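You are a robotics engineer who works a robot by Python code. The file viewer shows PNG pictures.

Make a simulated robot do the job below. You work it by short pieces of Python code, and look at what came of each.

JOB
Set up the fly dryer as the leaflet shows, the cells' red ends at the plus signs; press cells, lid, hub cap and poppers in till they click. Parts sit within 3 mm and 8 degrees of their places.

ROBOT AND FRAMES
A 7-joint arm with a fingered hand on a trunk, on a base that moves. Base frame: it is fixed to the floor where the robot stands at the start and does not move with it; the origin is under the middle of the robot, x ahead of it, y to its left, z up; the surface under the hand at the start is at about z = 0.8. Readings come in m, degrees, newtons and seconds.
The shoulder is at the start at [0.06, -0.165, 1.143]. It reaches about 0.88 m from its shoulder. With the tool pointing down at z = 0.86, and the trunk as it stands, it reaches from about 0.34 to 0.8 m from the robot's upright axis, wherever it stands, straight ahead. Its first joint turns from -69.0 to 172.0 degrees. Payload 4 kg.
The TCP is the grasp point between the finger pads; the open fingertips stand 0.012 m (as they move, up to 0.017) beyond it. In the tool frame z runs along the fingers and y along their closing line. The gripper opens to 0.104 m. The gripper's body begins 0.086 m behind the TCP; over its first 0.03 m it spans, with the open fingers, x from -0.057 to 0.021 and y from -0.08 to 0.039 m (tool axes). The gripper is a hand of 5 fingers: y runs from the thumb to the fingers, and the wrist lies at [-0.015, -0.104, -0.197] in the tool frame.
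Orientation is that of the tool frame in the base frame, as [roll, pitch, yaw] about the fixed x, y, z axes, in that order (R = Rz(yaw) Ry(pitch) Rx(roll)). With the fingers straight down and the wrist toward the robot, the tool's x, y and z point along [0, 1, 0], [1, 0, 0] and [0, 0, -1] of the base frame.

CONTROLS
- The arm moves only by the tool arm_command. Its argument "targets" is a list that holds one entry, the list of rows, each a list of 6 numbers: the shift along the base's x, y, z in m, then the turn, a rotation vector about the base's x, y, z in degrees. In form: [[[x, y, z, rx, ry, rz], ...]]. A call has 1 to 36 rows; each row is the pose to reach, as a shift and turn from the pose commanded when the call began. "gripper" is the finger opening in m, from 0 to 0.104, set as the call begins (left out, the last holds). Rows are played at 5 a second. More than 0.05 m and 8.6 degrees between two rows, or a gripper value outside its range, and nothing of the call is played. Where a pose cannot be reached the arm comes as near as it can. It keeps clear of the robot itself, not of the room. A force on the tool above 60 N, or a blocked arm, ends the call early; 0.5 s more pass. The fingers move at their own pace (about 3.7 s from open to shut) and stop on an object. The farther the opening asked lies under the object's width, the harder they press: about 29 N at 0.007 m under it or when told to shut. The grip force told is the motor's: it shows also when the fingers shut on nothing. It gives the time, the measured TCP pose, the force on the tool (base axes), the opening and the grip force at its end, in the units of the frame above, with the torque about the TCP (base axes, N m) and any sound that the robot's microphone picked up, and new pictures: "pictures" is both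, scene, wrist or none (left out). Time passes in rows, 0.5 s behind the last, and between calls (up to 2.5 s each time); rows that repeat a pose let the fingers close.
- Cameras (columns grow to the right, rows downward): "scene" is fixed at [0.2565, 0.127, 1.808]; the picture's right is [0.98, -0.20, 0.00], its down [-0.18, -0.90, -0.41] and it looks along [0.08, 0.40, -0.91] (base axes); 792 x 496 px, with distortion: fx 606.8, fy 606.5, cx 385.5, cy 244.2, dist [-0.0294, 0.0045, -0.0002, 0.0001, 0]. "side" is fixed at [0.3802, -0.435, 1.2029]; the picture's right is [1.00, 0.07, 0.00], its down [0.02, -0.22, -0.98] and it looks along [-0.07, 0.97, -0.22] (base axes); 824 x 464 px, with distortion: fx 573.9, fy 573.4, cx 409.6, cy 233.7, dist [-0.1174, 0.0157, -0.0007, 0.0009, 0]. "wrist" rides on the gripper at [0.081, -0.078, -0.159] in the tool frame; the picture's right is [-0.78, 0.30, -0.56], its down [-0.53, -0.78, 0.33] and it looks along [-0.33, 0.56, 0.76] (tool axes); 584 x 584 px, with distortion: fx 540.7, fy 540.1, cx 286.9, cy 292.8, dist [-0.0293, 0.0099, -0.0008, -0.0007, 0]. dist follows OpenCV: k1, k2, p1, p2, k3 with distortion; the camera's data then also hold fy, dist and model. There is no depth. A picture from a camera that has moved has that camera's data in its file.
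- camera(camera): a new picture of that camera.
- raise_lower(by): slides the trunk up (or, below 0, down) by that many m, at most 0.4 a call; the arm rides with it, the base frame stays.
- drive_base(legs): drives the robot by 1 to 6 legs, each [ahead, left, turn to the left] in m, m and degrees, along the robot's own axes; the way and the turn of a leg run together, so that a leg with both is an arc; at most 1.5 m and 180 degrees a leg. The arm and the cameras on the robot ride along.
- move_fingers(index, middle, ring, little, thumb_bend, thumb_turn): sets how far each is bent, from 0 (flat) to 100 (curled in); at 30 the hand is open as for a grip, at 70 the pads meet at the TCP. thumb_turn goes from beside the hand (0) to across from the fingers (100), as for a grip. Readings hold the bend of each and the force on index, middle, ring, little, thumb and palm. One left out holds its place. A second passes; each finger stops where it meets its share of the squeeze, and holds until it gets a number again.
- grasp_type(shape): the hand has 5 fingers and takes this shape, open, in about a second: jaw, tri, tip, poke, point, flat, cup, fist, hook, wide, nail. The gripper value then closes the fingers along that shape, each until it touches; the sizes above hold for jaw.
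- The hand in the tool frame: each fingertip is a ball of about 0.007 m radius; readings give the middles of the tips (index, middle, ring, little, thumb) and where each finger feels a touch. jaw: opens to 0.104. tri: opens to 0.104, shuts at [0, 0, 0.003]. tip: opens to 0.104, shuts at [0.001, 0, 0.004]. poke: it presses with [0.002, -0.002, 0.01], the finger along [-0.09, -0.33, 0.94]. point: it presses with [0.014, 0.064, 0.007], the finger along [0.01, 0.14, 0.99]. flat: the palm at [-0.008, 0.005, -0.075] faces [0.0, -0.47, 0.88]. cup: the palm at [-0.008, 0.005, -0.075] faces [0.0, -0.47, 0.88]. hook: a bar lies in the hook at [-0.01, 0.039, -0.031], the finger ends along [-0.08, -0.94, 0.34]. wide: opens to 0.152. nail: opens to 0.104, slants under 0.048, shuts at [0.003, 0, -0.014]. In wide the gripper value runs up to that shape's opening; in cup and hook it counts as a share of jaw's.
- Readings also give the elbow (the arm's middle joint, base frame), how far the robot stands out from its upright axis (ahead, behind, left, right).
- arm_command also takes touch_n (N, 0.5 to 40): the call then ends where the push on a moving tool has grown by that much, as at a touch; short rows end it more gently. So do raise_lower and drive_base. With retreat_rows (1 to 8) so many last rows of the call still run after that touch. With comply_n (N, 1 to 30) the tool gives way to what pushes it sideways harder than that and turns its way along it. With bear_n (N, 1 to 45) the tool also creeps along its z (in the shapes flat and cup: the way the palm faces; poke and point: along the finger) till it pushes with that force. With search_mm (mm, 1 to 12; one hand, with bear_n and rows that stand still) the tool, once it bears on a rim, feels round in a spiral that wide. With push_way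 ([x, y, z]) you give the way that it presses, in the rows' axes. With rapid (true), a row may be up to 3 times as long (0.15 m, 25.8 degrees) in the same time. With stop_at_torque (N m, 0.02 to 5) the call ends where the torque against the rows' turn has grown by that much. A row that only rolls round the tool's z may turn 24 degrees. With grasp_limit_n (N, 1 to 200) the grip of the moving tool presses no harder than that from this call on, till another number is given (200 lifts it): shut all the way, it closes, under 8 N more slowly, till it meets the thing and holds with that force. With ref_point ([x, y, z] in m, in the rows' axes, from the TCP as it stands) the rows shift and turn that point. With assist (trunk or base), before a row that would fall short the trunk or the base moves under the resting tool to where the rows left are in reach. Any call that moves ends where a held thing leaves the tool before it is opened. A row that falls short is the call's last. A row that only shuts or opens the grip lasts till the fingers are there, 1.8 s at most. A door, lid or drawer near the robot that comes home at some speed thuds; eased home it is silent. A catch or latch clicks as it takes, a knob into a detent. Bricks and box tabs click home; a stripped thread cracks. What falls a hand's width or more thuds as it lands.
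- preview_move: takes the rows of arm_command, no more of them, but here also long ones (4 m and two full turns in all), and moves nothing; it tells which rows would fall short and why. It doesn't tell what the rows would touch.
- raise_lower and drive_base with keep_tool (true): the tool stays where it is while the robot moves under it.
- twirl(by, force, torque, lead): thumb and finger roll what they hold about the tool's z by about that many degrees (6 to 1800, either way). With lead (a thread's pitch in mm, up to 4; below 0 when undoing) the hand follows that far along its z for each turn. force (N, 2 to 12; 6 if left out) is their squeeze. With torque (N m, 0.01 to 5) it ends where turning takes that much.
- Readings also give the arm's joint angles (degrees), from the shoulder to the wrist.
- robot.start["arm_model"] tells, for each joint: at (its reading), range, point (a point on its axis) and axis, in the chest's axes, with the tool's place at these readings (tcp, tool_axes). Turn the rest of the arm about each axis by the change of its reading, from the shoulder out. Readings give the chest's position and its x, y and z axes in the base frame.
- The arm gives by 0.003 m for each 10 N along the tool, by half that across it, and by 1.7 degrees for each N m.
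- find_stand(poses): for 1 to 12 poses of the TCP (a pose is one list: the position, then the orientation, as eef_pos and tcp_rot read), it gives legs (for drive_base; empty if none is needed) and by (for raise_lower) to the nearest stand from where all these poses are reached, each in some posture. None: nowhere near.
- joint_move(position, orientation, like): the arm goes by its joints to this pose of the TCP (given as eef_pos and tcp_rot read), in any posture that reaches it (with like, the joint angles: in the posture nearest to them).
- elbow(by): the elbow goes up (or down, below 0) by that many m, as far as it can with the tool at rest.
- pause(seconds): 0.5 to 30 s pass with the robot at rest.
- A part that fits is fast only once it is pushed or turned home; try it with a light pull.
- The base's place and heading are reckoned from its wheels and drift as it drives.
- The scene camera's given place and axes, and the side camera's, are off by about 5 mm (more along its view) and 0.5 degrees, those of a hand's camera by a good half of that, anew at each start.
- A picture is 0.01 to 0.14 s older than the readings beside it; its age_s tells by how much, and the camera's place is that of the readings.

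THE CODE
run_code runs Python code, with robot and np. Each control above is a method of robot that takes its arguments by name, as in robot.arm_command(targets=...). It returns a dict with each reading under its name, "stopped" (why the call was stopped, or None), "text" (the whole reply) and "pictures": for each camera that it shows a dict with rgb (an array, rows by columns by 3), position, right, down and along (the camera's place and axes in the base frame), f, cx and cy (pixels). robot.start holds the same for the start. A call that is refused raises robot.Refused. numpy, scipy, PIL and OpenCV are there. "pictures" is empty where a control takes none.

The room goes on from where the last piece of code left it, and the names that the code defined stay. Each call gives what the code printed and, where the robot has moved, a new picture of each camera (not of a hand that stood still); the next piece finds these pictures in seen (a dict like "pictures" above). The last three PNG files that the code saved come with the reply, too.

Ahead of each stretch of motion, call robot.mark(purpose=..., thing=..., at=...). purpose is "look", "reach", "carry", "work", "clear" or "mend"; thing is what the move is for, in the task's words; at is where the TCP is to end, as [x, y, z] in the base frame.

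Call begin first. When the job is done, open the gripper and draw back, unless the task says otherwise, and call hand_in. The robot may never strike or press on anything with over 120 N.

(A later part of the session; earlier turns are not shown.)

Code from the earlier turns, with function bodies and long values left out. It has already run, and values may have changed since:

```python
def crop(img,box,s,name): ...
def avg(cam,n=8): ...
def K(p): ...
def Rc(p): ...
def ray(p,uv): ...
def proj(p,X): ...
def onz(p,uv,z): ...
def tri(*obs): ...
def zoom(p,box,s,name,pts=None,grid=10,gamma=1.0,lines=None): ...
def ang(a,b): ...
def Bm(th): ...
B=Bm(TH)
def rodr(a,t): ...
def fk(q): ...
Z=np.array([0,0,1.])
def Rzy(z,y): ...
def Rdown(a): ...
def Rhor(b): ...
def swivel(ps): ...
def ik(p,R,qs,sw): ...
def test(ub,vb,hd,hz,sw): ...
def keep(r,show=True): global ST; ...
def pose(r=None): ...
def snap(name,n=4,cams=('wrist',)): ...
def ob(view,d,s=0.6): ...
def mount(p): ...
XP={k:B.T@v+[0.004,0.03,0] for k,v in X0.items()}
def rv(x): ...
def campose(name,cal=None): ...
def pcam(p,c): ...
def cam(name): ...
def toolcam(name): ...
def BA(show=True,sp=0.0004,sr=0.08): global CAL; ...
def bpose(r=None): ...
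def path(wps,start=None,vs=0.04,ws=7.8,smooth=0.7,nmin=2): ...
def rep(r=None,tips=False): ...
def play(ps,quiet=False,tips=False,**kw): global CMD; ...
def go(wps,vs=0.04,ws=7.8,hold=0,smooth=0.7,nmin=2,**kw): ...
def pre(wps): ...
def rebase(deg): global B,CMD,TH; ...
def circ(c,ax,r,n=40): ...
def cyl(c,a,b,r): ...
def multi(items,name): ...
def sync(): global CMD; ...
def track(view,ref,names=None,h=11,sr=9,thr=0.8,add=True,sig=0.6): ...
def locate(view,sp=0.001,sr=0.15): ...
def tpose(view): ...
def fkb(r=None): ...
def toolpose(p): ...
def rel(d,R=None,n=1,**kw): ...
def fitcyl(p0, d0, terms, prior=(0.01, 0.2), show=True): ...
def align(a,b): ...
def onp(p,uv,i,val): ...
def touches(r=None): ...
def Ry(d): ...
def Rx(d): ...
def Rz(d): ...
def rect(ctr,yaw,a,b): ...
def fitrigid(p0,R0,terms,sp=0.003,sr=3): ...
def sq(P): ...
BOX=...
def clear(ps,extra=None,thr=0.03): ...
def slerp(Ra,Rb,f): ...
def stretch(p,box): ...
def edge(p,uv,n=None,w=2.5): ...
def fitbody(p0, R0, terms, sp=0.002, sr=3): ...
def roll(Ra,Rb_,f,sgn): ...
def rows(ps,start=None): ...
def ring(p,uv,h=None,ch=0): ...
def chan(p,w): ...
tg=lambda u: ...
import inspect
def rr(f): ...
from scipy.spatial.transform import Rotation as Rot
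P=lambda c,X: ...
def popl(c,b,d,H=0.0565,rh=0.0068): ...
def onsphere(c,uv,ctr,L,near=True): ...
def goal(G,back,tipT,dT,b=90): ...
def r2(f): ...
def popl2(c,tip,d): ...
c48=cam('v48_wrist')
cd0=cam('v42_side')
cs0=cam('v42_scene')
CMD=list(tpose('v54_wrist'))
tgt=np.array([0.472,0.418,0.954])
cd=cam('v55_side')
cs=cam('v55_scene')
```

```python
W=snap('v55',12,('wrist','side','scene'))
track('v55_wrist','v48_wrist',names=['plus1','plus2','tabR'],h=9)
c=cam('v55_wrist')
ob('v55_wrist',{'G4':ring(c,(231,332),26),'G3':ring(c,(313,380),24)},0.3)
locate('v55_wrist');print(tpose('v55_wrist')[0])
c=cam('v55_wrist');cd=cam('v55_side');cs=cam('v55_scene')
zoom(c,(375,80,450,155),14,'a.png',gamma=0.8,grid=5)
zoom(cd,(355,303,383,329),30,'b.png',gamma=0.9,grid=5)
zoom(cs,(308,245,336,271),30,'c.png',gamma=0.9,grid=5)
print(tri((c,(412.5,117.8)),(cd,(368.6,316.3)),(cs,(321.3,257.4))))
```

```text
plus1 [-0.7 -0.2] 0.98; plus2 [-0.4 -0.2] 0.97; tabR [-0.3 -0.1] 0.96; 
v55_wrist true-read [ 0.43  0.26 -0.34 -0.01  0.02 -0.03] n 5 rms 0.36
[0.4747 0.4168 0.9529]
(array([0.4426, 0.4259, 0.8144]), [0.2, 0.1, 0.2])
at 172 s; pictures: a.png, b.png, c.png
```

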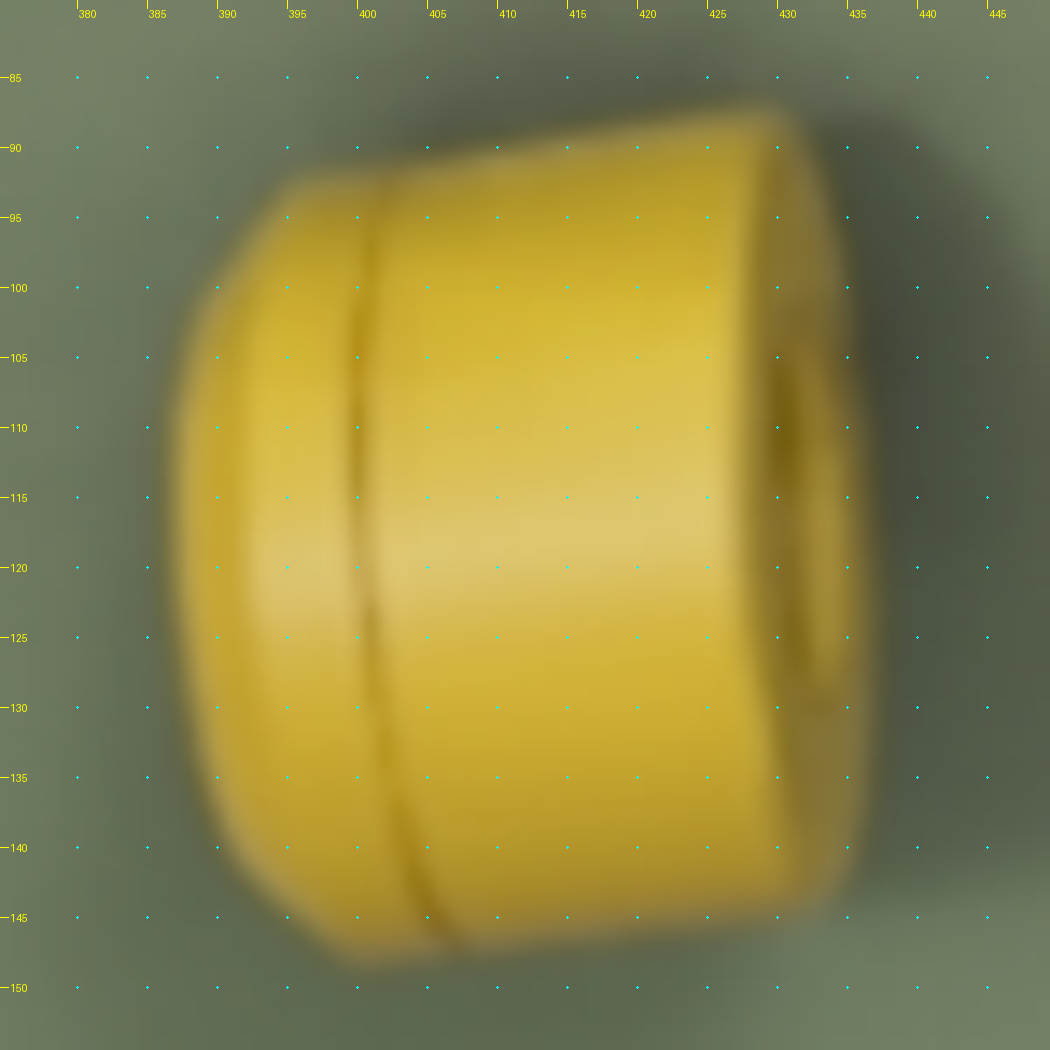

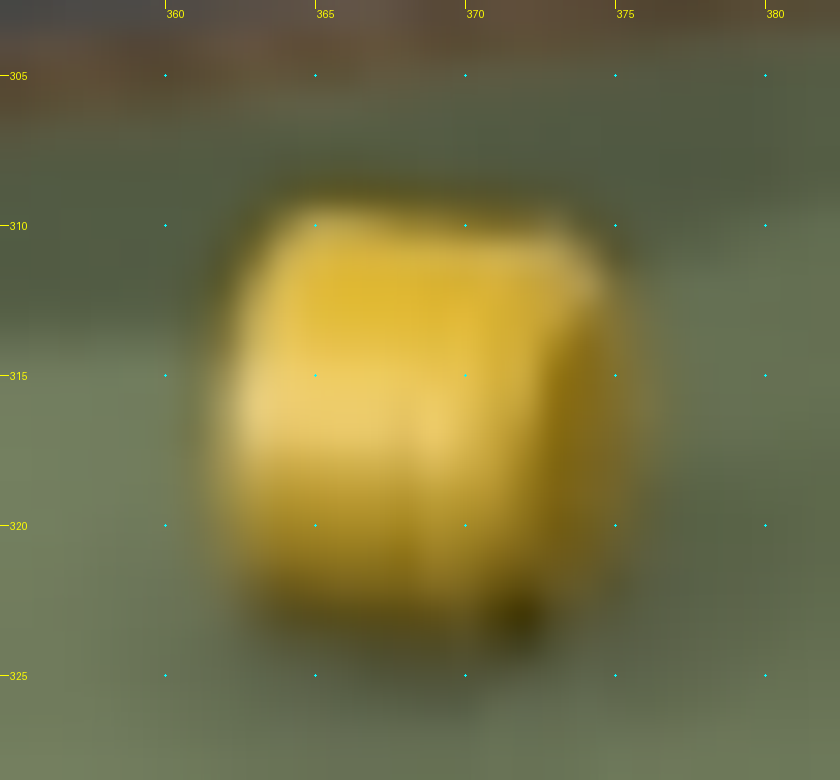

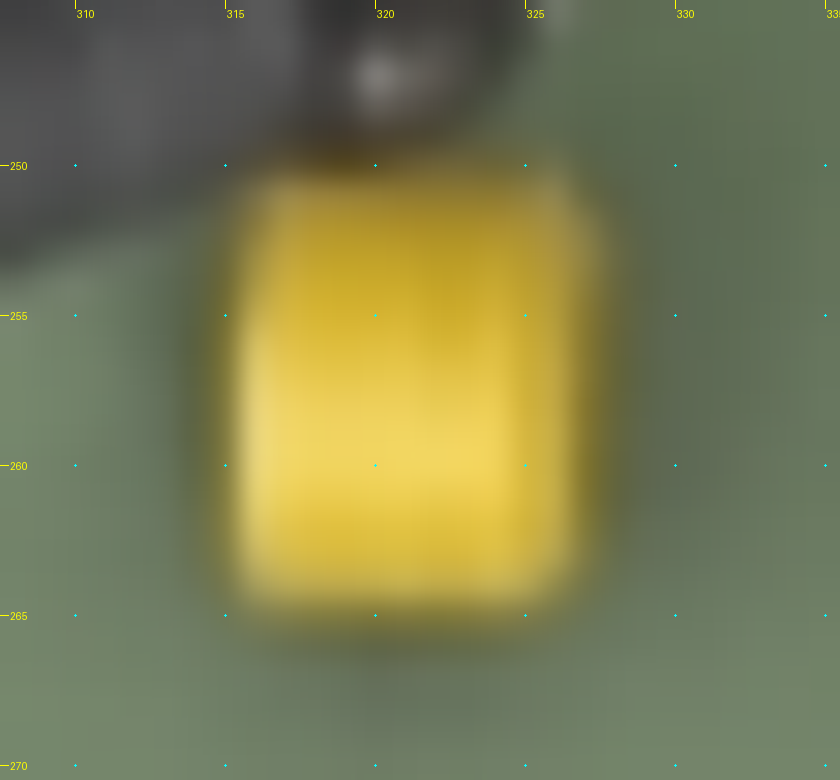

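```python
from scipy.optimize import least_squares
import cv2
from PIL import Image
CAPL=0.020
def capl(c,o,a):  # o: centre of the open face, a: unit axis toward the opening
    return cyl(c,o,o-a*(CAPL-0.003),0.013)+[proj(c,circ(o-a*CAPL,a,0.0098))]
def capmask(c,o,a,box,ss=4):
    pts=np.vstack([proj(c,circ(o,a,0.013)),proj(c,circ(o-a*(CAPL-0.003),a,0.013)),proj(c,circ(o-a*CAPL,a,0.0098))])
    return cv2.convexHull(pts.astype(np.float32))
def contour(c,box,thr=None,ss=6):
    I=c['rgb'].astype(np.float32)[box[1]:box[3],box[0]:box[2]]
    Y=(I[...,0]-I[...,2])
    Y=cv2.resize(Y,None,fx=ss,fy=ss,interpolation=cv2.INTER_CUBIC)
    m=(Y>(thr or 55)).astype(np.uint8)
    cs_,_=cv2.findContours(m,cv2.RETR_EXTERNAL,cv2.CHAIN_APPROX_NONE);q=max(cs_,key=len)[:,0,:]
    return ((q+0.5)/ss-0.5+[box[0],box[1]])[::max(1,len(q)//80)]
Q=[(c,contour(c,(375,80,450,155),52)),(cd,contour(cd,(355,303,383,329),60)),(cs,contour(cs,(308,245,336,271),65))]
def f(x):
    global CAPL
    CAPL=x[5];a=np.array([np.cos(x[3])*np.cos(x[4]),np.sin(x[3])*np.cos(x[4]),np.sin(x[4])]);out=[]
    for i,(cc,q) in enumerate(Q):
        H=capmask(cc,x[:3],a,None)
        out+=[cv2.pointPolygonTest(H,(float(u),float(v)),True)+x[6+i] for u,v in q]
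    return np.array(out)
x0=np.array([0.4426-0.008,0.4259+0.006,0.8144,np.radians(143),0,0.020,0,0,0])
s=least_squares(f,x0,diff_step=None,x_scale=[1e-3]*3+[.02,.02,1e-3,1,1,1],jac=lambda x:np.array([(f(x+e)-f(x-e))/(2*e.sum()) for e in np.diag([1e-4]*3+[2e-3]*2+[1e-4,.1,.1,.1])]).T)
x=s.x;f(x);print(x[:3],np.degrees(x[3:5]),x[5:],np.std(s.fun))
oC=x[:3].copy();aC=np.array([np.cos(x[3])*np.cos(x[4]),np.sin(x[3])*np.cos(x[4]),np.sin(x[4])])
zoom(c,(375,80,450,155),14,'a.png',gamma=0.8,grid=0,lines=capl(c,oC,aC))
def rect(c,o,a,name,hw=0.015,n=600):
    e1=np.cross(Z,a);e1/=np.linalg.norm(e1);e2=np.cross(a,e1)
    g=np.linspace(-hw,hw,n);X,Y=np.meshgrid(g,-g)
    uv=proj(c,(o+X[...,None]*e1+Y[...,None]*e2).reshape(-1,3)).reshape(n,n,2).astype(np.float32)
    I=cv2.remap(c['rgb'].astype(np.float32),uv[...,0],uv[...,1],cv2.INTER_CUBIC)
    m=np.hypot(X,Y)<0.009;G=I.mean(2);lo,hi=np.percentile(G[m],[1,99])
    G=np.clip((G-lo)/(hi-lo),0,1)*255
    Image.fromarray(np.hstack([np.clip(I,0,255),np.dstack([G]*3)]).astype(np.uint8)).save(name)
rect(c,oC,aC,'b.png')
print(cam('v55_wrist')['position'] if 'position' in c else c.keys())
```

```text
[0.4354 0.4315 0.8148] [142.2966  -0.2342] [ 0.0192 -0.2963 -0.1342 -0.0735] 0.21859781608691603
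[0.3151 0.3478 1.0461]
at 172 s; pictures: a.png, b.png
```

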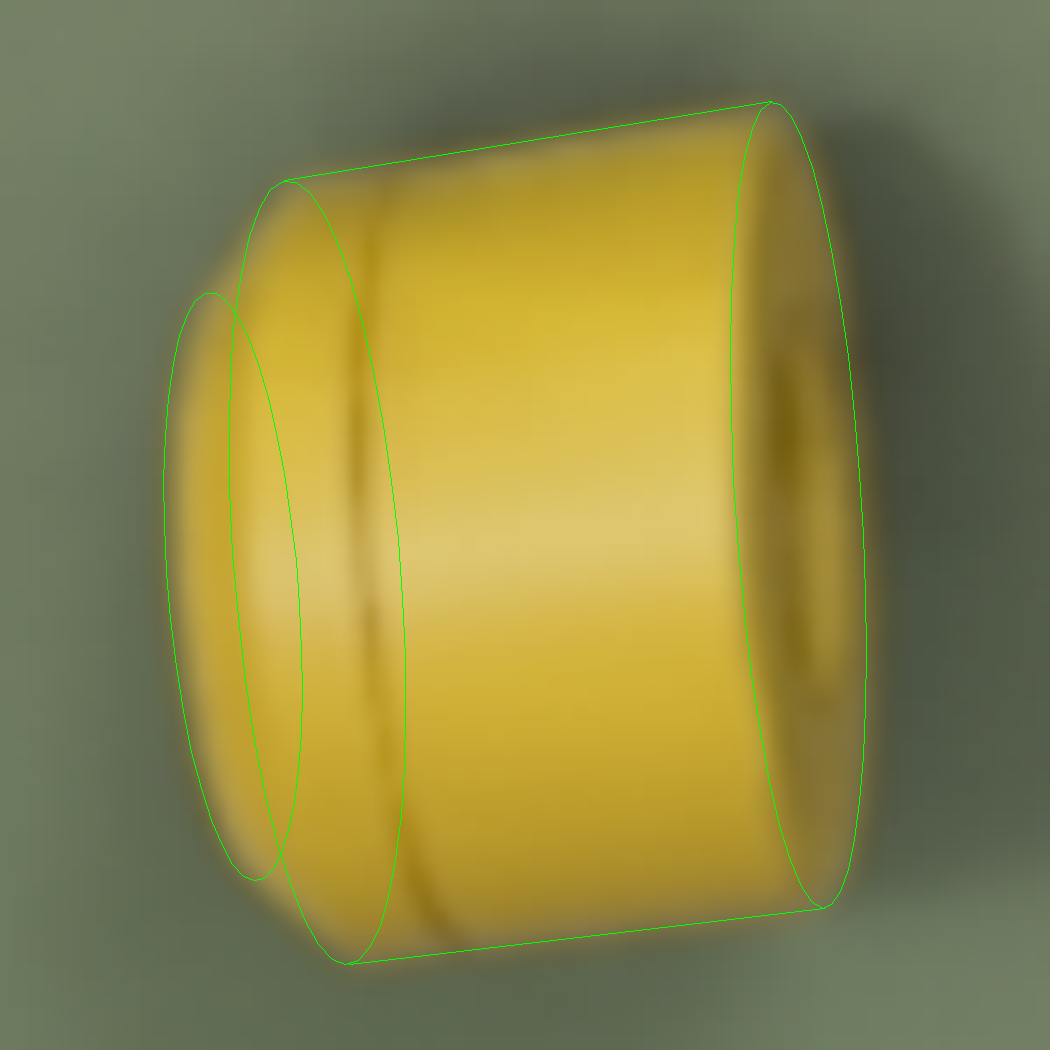

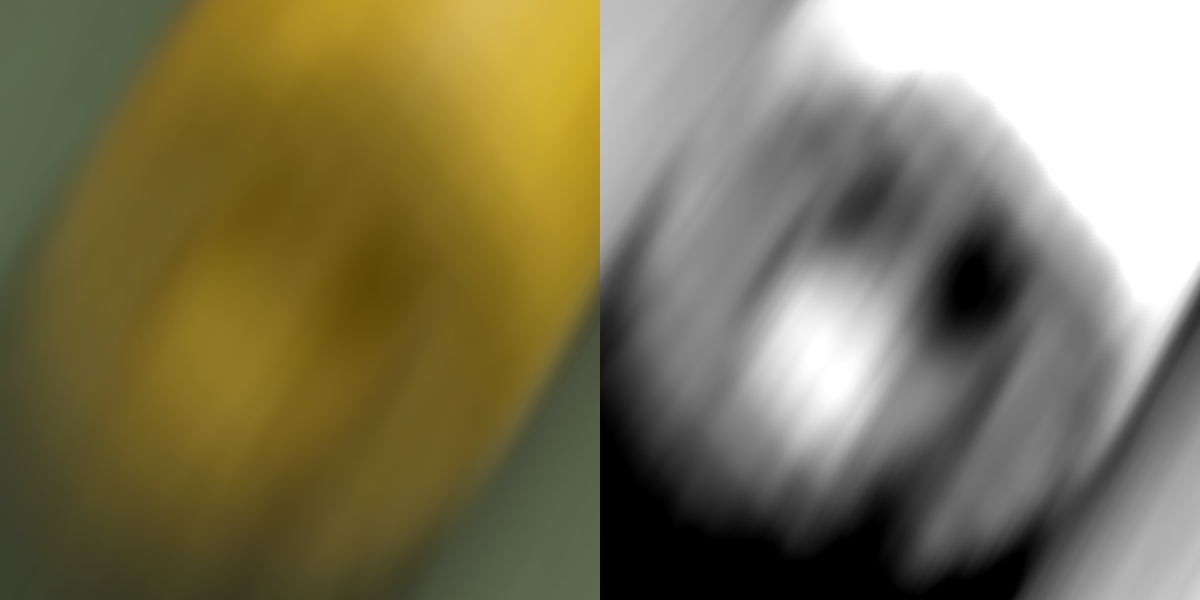

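```python
aC=np.array([np.cos(np.radians(142.3)),np.sin(np.radians(142.3)),0]);oC[2]=0.8146
def Rp(th,a=aC):
    t=np.radians(th);x=np.cos(t)*a+np.sin(t)*Z;z=np.sin(t)*a-np.cos(t)*Z
    return np.column_stack([x,np.cross(z,x),z])
BOX.pop('cap2',None)
BOX['q2']=[0.499,0.556,0.4076,0.4256,0.942,0.961]
print('table front edge',[onz(cs,uv,0.80) for uv in [(256,245),(330,352),(400,456)]])
pin=oC-aC*0.012
pv=pin+aC*0.02+Z*0.055
R0=CMD[1]
w1=[(np.array([0.455,0.425,0.935]),slerp(R0,Rp(-20),0.25)),(pv,Rp(-20))]
w2=[(pin-Rp(30)[:,2]*0.03,Rp(30)),(pin-Rp(30)[:,2]*0.004,Rp(30))]
clear(path(w1));clear(path(w1+w2))
pre(w1+w2)
print(np.degrees(np.linalg.norm(Rot.from_matrix(Rp(-20)@R0.T).as_rotvec())),np.degrees(np.linalg.norm(Rot.from_matrix(Rp(30)@R0.T).as_rotvec())))
print(robot.start['arm_model'])
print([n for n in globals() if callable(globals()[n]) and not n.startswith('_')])
```

```text
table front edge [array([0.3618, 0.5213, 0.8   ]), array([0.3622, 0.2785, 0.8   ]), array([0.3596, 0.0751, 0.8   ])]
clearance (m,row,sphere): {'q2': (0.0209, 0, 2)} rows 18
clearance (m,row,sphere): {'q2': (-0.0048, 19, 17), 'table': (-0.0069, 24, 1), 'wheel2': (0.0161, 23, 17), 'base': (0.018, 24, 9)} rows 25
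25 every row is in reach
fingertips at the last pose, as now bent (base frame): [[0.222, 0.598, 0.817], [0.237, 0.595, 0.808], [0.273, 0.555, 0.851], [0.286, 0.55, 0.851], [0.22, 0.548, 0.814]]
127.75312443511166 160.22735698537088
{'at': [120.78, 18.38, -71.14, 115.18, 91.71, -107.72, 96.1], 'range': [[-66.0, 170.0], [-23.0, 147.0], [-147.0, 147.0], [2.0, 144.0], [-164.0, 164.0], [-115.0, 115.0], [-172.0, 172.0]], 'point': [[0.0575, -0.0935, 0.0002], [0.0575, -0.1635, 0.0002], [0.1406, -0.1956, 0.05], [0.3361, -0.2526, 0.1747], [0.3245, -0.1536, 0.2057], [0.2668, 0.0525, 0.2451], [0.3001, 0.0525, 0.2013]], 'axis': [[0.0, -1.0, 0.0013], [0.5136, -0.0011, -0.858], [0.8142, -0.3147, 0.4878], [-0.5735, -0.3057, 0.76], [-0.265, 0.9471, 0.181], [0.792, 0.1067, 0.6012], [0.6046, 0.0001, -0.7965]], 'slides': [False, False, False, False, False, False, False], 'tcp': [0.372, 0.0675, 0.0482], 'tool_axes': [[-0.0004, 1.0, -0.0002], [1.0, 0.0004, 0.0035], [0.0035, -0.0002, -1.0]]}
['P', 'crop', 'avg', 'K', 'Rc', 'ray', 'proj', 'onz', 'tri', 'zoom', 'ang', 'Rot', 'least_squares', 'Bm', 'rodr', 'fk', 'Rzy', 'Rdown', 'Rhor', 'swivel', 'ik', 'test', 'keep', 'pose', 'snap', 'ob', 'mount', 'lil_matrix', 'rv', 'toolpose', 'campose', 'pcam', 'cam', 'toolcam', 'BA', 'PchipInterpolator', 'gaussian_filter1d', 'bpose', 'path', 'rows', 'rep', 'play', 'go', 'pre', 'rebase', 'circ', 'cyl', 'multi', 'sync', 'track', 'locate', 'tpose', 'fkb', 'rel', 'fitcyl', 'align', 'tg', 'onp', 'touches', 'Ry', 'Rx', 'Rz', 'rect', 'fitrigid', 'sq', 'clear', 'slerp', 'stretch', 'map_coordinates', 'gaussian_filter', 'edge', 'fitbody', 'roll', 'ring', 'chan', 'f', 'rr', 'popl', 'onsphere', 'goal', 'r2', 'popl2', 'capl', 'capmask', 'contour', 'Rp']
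at 172 s; pictures: scene, wrist, side
```

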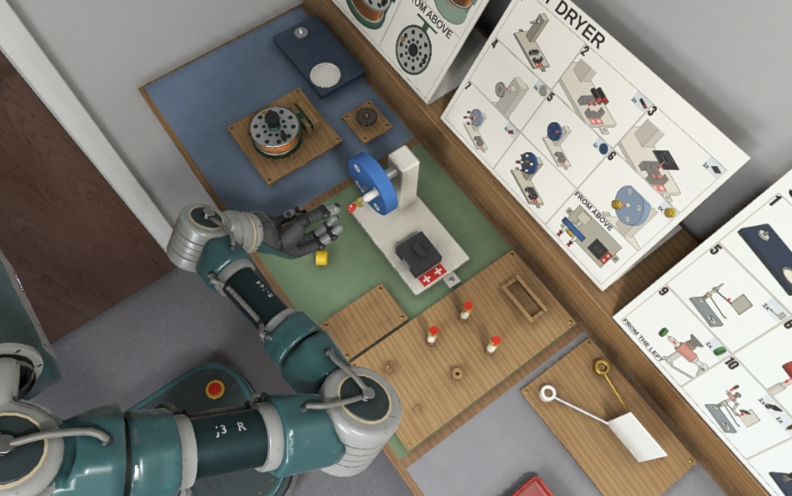

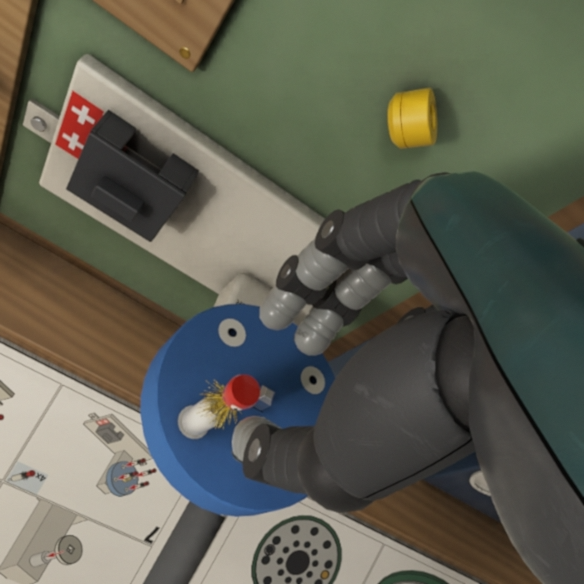

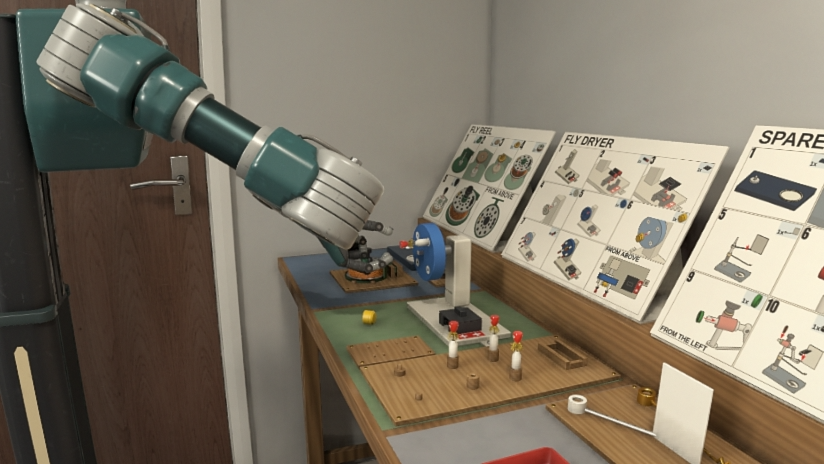

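```python
hdq=np.array([0.5001,0.4166,0.9515])
for th in (0,10,15,20,25,30):
    R=Rp(th);p=pin-R[:,2]*0.004
    print(th,'head in tool',R.T@(hdq-p),' lifted 2cm',R.T@(hdq-p-Z*0.02), 'wheel edge',R.T@(np.array([0.556,0.40,0.895])-p))
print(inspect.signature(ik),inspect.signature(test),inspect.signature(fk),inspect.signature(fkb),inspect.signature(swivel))
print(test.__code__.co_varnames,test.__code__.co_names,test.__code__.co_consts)
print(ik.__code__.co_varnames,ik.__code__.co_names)
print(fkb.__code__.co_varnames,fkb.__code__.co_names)
```

```text
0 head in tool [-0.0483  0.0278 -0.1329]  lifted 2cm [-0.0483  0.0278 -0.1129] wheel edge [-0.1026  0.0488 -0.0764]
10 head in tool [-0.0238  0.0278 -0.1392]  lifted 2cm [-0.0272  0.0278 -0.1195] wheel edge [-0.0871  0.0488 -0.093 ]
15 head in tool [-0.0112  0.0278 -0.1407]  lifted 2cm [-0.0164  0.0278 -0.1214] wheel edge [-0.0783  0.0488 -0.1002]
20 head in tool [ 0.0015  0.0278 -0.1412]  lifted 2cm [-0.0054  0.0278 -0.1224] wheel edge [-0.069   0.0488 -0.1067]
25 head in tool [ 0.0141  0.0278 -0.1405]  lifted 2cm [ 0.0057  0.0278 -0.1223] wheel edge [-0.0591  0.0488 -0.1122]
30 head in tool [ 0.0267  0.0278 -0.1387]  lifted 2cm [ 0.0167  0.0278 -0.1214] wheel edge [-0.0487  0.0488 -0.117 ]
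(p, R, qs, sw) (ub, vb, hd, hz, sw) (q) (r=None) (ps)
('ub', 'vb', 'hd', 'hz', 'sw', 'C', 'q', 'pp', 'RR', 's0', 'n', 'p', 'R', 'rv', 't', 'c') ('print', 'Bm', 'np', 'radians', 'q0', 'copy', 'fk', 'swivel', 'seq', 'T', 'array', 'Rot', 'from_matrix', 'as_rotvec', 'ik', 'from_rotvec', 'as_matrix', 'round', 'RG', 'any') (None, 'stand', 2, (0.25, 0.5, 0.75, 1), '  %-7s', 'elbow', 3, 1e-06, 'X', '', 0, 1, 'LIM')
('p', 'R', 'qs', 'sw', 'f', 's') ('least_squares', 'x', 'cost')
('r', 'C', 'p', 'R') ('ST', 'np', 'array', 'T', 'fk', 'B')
at 172 s; pictures: none, as the robot has not moved
```

```python
BACK=np.array([[x,y,z,0.017] for x in (-0.042,-0.018,0.006) for y,z in ((0.024,-0.078),(0.0,-0.093),(-0.025,-0.107),(-0.05,-0.12))])
BOX['table']=[0.36,0.95,-0.7,1.0,0.5,0.802]
BOX['boards']=[0.38,0.75,-0.0,0.33,0.79,0.809]
TH=20
gp=pin-Rp(TH)[:,2]*0.004
pv=pin+aC*0.035+Z*0.05
w1=[(np.array([0.45,0.425,0.935]),slerp(R0,Rp(-20),0.25)),(pv,Rp(-20))]
w2=[(gp+aC*0.03+Z*0.022,Rp(TH)),(gp,Rp(TH),0.012)]
clear(path(w1),BACK);clear(path(w1+w2),BACK)
for psi in (142.3,165,185):
    a2=np.array([np.cos(np.radians(psi)),np.sin(np.radians(psi)),0])
    sp=np.array([0.425,0.44,0.8145])
    w3=[(gp+aC*0.01+Z*0.015,Rp(TH)),(sp+Z*0.025,Rp(TH-90,a2)),(sp,None)]
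    ps=path(w3,start=(gp,Rp(TH)));clear(ps,BACK)
    W_=[(pv,Rp(-20)),(gp,Rp(TH)),(sp+Z*0.02,slerp(Rp(TH),Rp(TH-90,a2),0.5)),(sp,Rp(TH-90,a2))]
    rw=[[*(B@(p-CMD[0])),*np.degrees(B@Rot.from_matrix(R@CMD[1].T).as_rotvec())] for p,R in W_]
    print(psi,robot.preview_move(targets=[[[float(v) for v in r_] for r_ in rw]])['text'][:300])
```

```text
clearance (m,row,sphere): {'q2': (0.0213, 0, 2)} rows 18
clearance (m,row,sphere): {'q2': (0.0153, 20, 21), 'table': (0.0015, 26, 1), 'wheel2': (0.026, 26, 21), 'base': (0.0271, 26, 9)} rows 27
clearance (m,row,sphere): {'table': (-0.0044, 14, 0), 'q2': (0.0137, 2, 22)} rows 15
142.3 every row is in reach
fingertips at the last pose, as now bent (base frame): [[0.206, 0.602, 0.803], [0.212, 0.601, 0.82], [0.156, 0.582, 0.855], [0.154, 0.58, 0.869], [0.197, 0.554, 0.812]]
clearance (m,row,sphere): {'table': (-0.0044, 14, 0), 'q2': (0.0142, 2, 22)} rows 15
165 every row is in reach
fingertips at the last pose, as now bent (base frame): [[0.196, 0.603, 0.803], [0.202, 0.604, 0.82], [0.159, 0.565, 0.855], [0.157, 0.562, 0.869], [0.207, 0.555, 0.812]]
clearance (m,row,sphere): {'table': (-0.0044, 15, 0), 'q2': (0.0148, 2, 22)} rows 16
185 every row is in reach
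fingertips at the last pose, as now bent (base frame): [[0.188, 0.6, 0.803], [0.194, 0.603, 0.82], [0.166, 0.551, 0.855], [0.165, 0.548, 0.869], [0.215, 0.559, 0.812]]
at 172 s; pictures: scene, wrist, side
```

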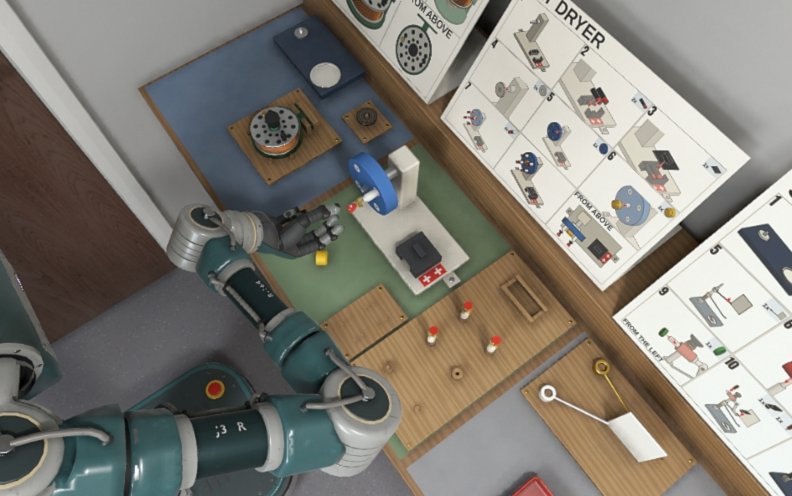

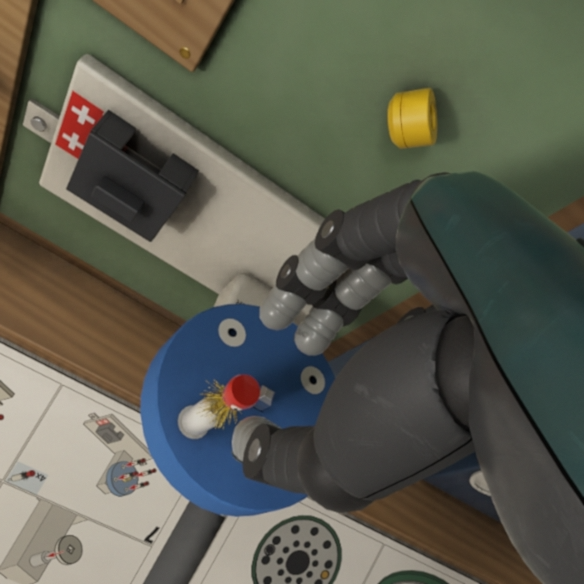

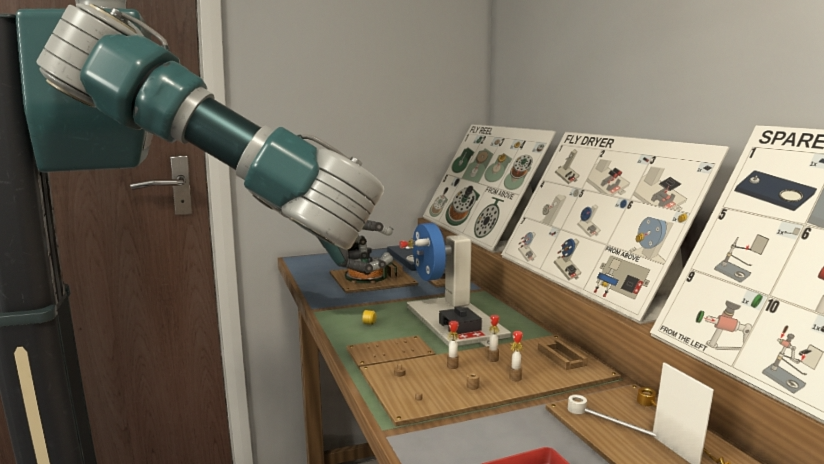

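```python
tc=toolcam('v55_wrist')
for th in (-10,-20,-30):
  for da,dz in ((0.035,0.05),(0.02,0.05),(0.015,0.04),(0.01,0.04),(0.015,0.03)):
    pv=pin+aC*da+Z*dz;R=Rp(th);X=R.T@(oC-pv);vv=tc['position']-X;dist=np.linalg.norm(vv)
    print(th,da,dz,P(tc,X).round(),'view angle',round(np.degrees(np.arccos((R.T@aC)@vv/dist))),round(dist,3))
```

```text
-10 0.035 0.05 [240. 416.] view angle 59 0.247
-10 0.02 0.05 [216. 399.] view angle 62 0.24
-10 0.015 0.04 [221. 391.] view angle 62 0.229
-10 0.01 0.04 [213. 385.] view angle 63 0.227
-10 0.015 0.03 [236. 389.] view angle 60 0.221
-20 0.035 0.05 [221. 407.] view angle 52 0.245
-20 0.02 0.05 [200. 389.] view angle 54 0.236
-20 0.015 0.04 [209. 383.] view angle 54 0.226
-20 0.01 0.04 [201. 376.] view angle 55 0.223
-20 0.015 0.03 [227. 382.] view angle 53 0.219
-30 0.035 0.05 [203. 397.] view angle 45 0.242
-30 0.02 0.05 [186. 379.] view angle 47 0.232
-30 0.015 0.04 [199. 374.] view angle 47 0.222
-30 0.01 0.04 [192. 367.] view angle 48 0.219
-30 0.015 0.03 [219. 375.] view angle 45 0.216
at 172 s; pictures: none, as the robot has not moved
```

```python
CMD=list(tpose('v55_wrist'));R0=CMD[1].copy()
pv=pin+aC*0.02+Z*0.042
w1=[(np.array([0.45,0.425,0.935]),slerp(R0,Rp(-25),0.25)),(pv,Rp(-25))]
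OPEN=np.array([[0.003,0.06,0.003,0.008],[0.01,0.056,-0.03,0.01],[0,-0.06,0.003,0.009]])
clear(path(w1),np.vstack([BACK]));clear([(pv,Rp(-25))],OPEN)
robot.mark(purpose='mend',thing='hub cap',at=(B@gp).tolist())
r=go(w1,gripper=0.044)
keep(robot.grasp_type(shape='tip'),False);rep(tips=True)
W=snap('v56',8,('wrist','side','scene'))
c=cam('v56_wrist');cd=cam('v56_side');cs=cam('v56_scene')
q=P(c,oC).astype(int)
zoom(c,(q[0]-45,q[1]-55,q[0]+65,q[1]+45),10,'a.png',gamma=0.7,grid=0,lines=capl(c,oC,aC))
```

```text
clearance (m,row,sphere): {'q2': (0.0189, 0, 2)} rows 18
clearance (m,row,sphere): {} rows 1
t 175.6 p [0.4284 0.4363 0.8544] dev mm [-0.7 -0.1 -2.2] deg [0.04 0.35 0.17] F [-0.   0.2 -0.7] T [ 0.   -0.02  0.  ]
   gap 0.0439 grip 0.0 tri ff [0.0, 0.0, 0.1, 0.0, 0.1, 0.0] q [17.3, 20.3, -53.9, 115.6, 1.4, -72.6, -0.5] elb [0.15 0.13 0.96] base [-0.1888, 0.3556, 24.9] 1.2659
   >> joints allow a turn about the tool's z of: [90.0, -230.0]
t 176.5 p [0.4286 0.4363 0.8545] dev mm [-0.5 -0.  -2.1] deg [-0.02  0.27  0.27] F [ 0.3  0.5 -0.2] T [ 0.05 -0.01  0.02]
   gap 0.0985 grip 0.0 tip ff [0.1, 0.0, 0.1, 0.0, 0.0, 0.0] q [17.3, 20.3, -53.9, 115.6, 1.3, -72.6, -0.5] elb [0.15 0.13 0.96] base [-0.1888, 0.3556, 24.9] 1.2659
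   bend [31.0, 91.0, 95.0, 96.0, 30.0, 98.0] tips [[0.0002, 0.0576, 0.0023], [-0.009, -0.0042, -0.0444], [-0.0253, -0.0072, -0.0553], [-0.0366, -0.0092, -0.0624], [0.0003, -0.0586, 0.0016]]
at 176 s; pictures: scene, wrist, side, a.png
```

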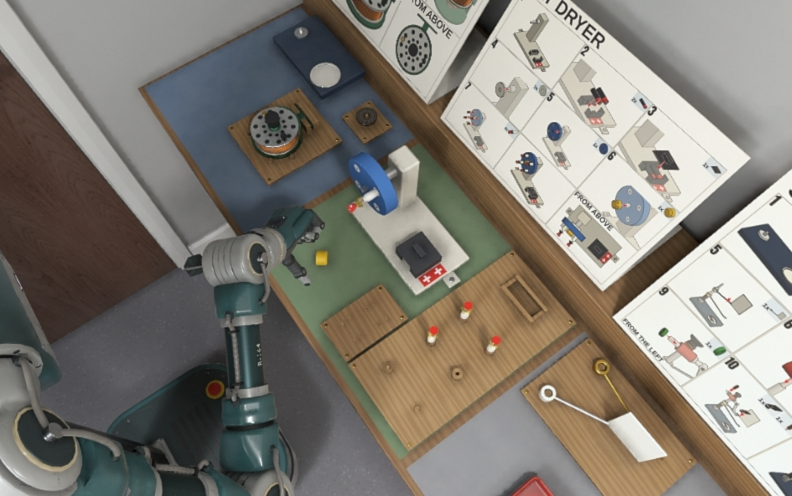

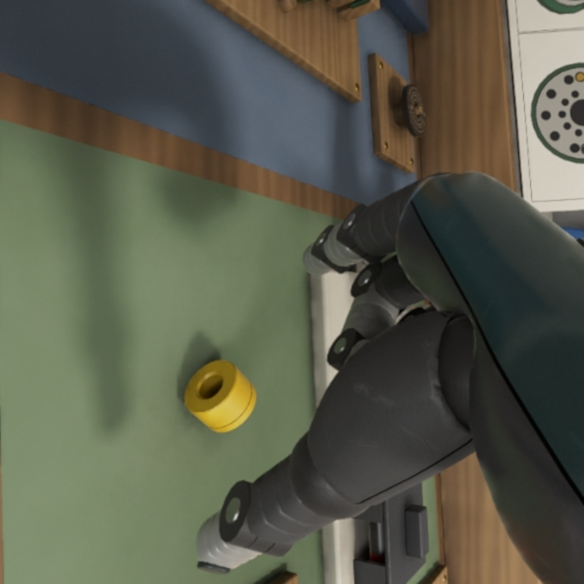

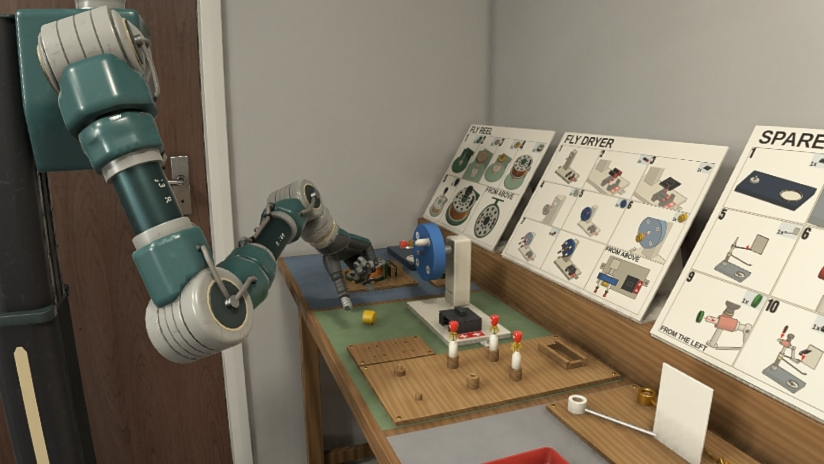

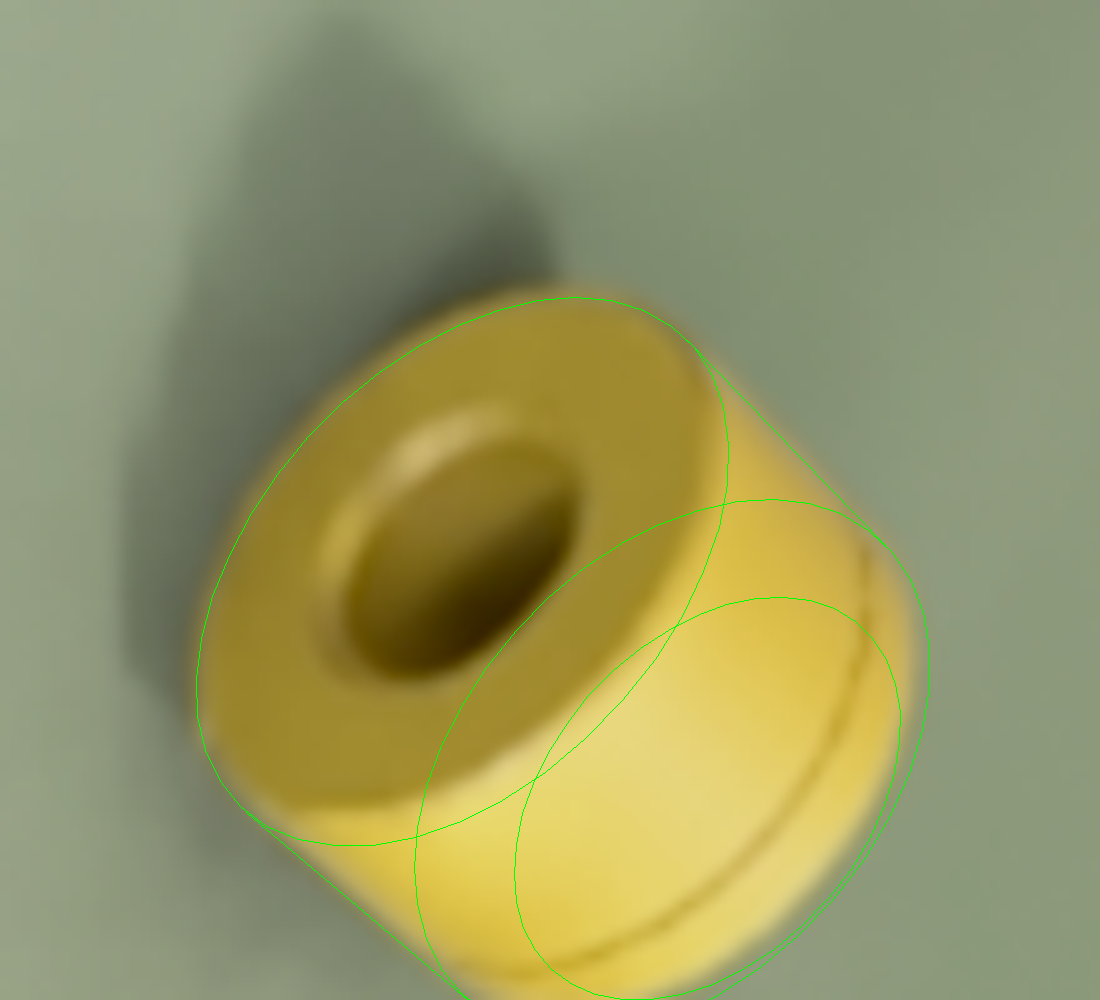

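```python
Q=[(c,contour(c,(170,345,275,450),48)),(cam('v55_wrist'),contour(cam('v55_wrist'),(375,80,450,155),52)),(cd,contour(cd,(355,303,383,329),60)),(cs,contour(cs,(308,245,336,271),65))]
def f(x):
    global CAPL
    CAPL=0.020;a=np.array([np.cos(x[3]),np.sin(x[3]),0]);out=[]
    for i,(cc,q) in enumerate(Q):
        o=x[:3]+(x[8:11] if i==0 else 0)
        H=capmask(cc,o,a,None)
        out+=[cv2.pointPolygonTest(H,(float(u),float(v)),True)+x[4+i] for u,v in q]
    return np.r_[out,x[8:11]/0.0007*2]
x0=np.r_[oC,np.radians(142.3),np.zeros(7)]
st=[1e-4]*3+[2e-3]+[.1]*4+[1e-4]*3
s=least_squares(f,x0,x_scale=np.array(st)*10,jac=lambda x:np.array([(f(x+e)-f(x-e))/(2*e.sum()) for e in np.diag(st)]).T)
x=s.x;print(x[:3],np.degrees(x[3]),x[4:8],x[8:]*1000,np.std(s.fun))
oC=x[:3].copy();aC=np.array([np.cos(x[3]),np.sin(x[3]),0]);off=x[8:11].copy()
zoom(c,(170,345,275,450),10,'a.png',gamma=0.7,grid=0,lines=capl(c,oC+off,aC))
pT,RT=tpose('v56_wrist');pT=pT-off;print(pT)
```

```text
[0.4353 0.4319 0.8145] 141.4428522099978 [-0.4138 -0.6985 -0.3519 -0.2357] [-0.1224  0.3455 -0.2624] 0.3647606320991167
[0.4292 0.4369 0.8551]
at 176 s; pictures: a.png
```

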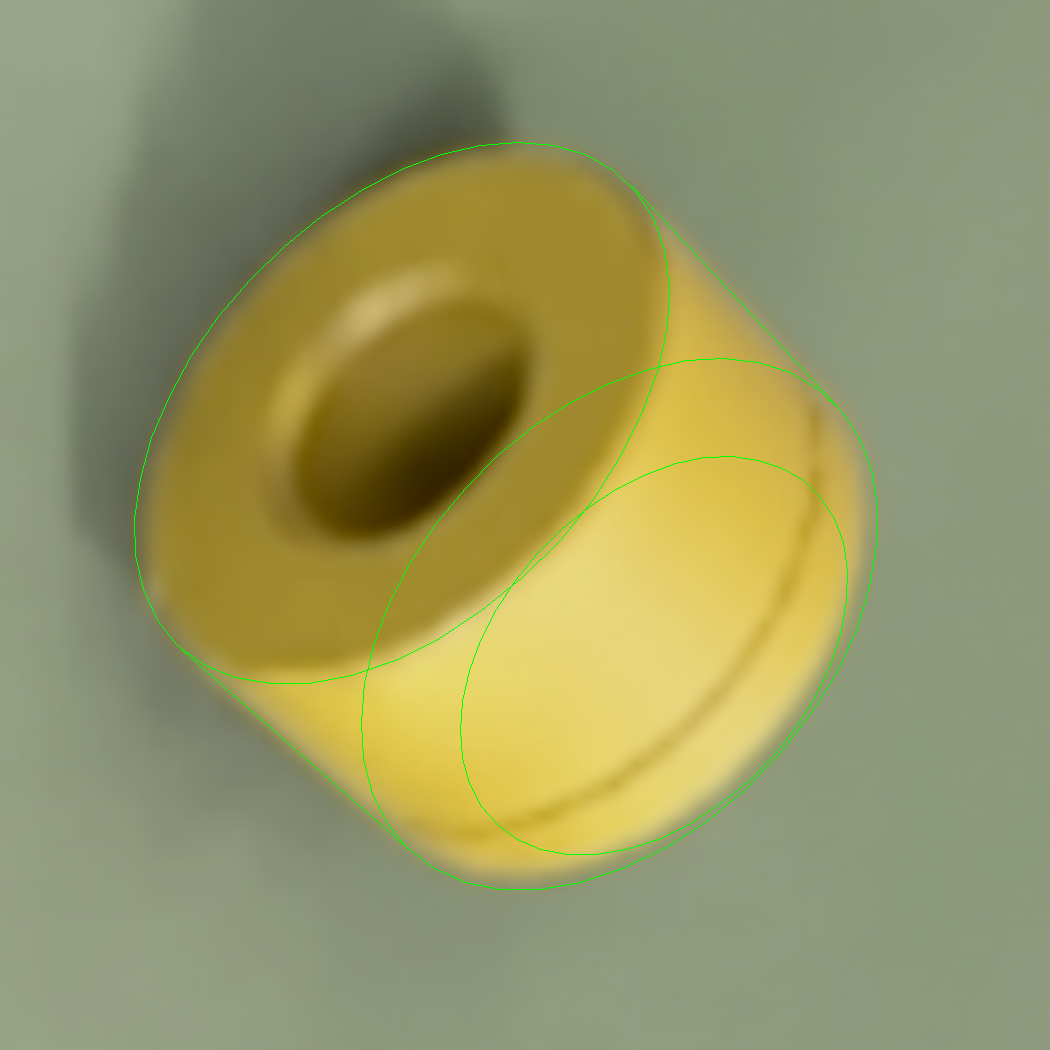

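```python
CMD=[pT.copy(),RT.copy()]
pin=oC-aC*0.0115
Rg=Rp(TH,aC);pinT=np.array([0.0007,0,0.0035]);gp=pin-Rg@pinT
w2=[(gp+aC*0.02+Z*0.018,Rg),(gp,Rg,0.008)]
clear(path(w2),BACK)
robot.mark(purpose='mend',thing='hub cap',at=(B@gp).tolist())
r=go(w2,gripper=0.038,hold=1,tips=True)
W=snap('v57',4,('wrist','side','scene'))
c=cam('v57_wrist');cd=cam('v57_side');cs=cam('v57_scene')
zoom(c,(200,280,360,460),6,'a.png',gamma=0.7,grid=0,lines=capl(c,oC,aC))
zoom(cd,(330,210,450,335),8,'b.png',gamma=0.8,grid=0)
```

```text
clearance (m,row,sphere): {'q2': (0.0124, 3, 21), 'table': (0.0007, 10, 1), 'base': (0.0268, 10, 9), 'wheel2': (0.0265, 10, 21)} rows 11
t 179.2 p [0.4438 0.4233 0.8182] dev mm [-2.  -0.2  0.6] deg [0.2  0.1  0.07] F [-0.2 -0.2 -1.1] T [-0.01 -0.04 -0.01]
   gap 0.0387 grip 0.0 tip ff [0.0, 0.1, 0.1, 0.1, 0.1, 0.0] q [21.8, 22.2, -37.0, 92.6, 58.9, -66.2, -14.3] elb [0.17 0.12 0.97] base [-0.1888, 0.3556, 24.9] 1.2677
   bend [55.0, 93.0, 95.0, 96.0, 55.0, 100.0] tips [[-0.0005, 0.0261, 0.0042], [-0.0092, -0.0041, -0.0472], [-0.0253, -0.0072, -0.0553], [-0.0353, -0.0081, -0.0628], [0.0003, -0.0263, 0.0036]]
   >> joints allow a turn about the tool's z of: [110.0, -150.0]
at 179 s; pictures: scene, wrist, side, a.png, b.png
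```

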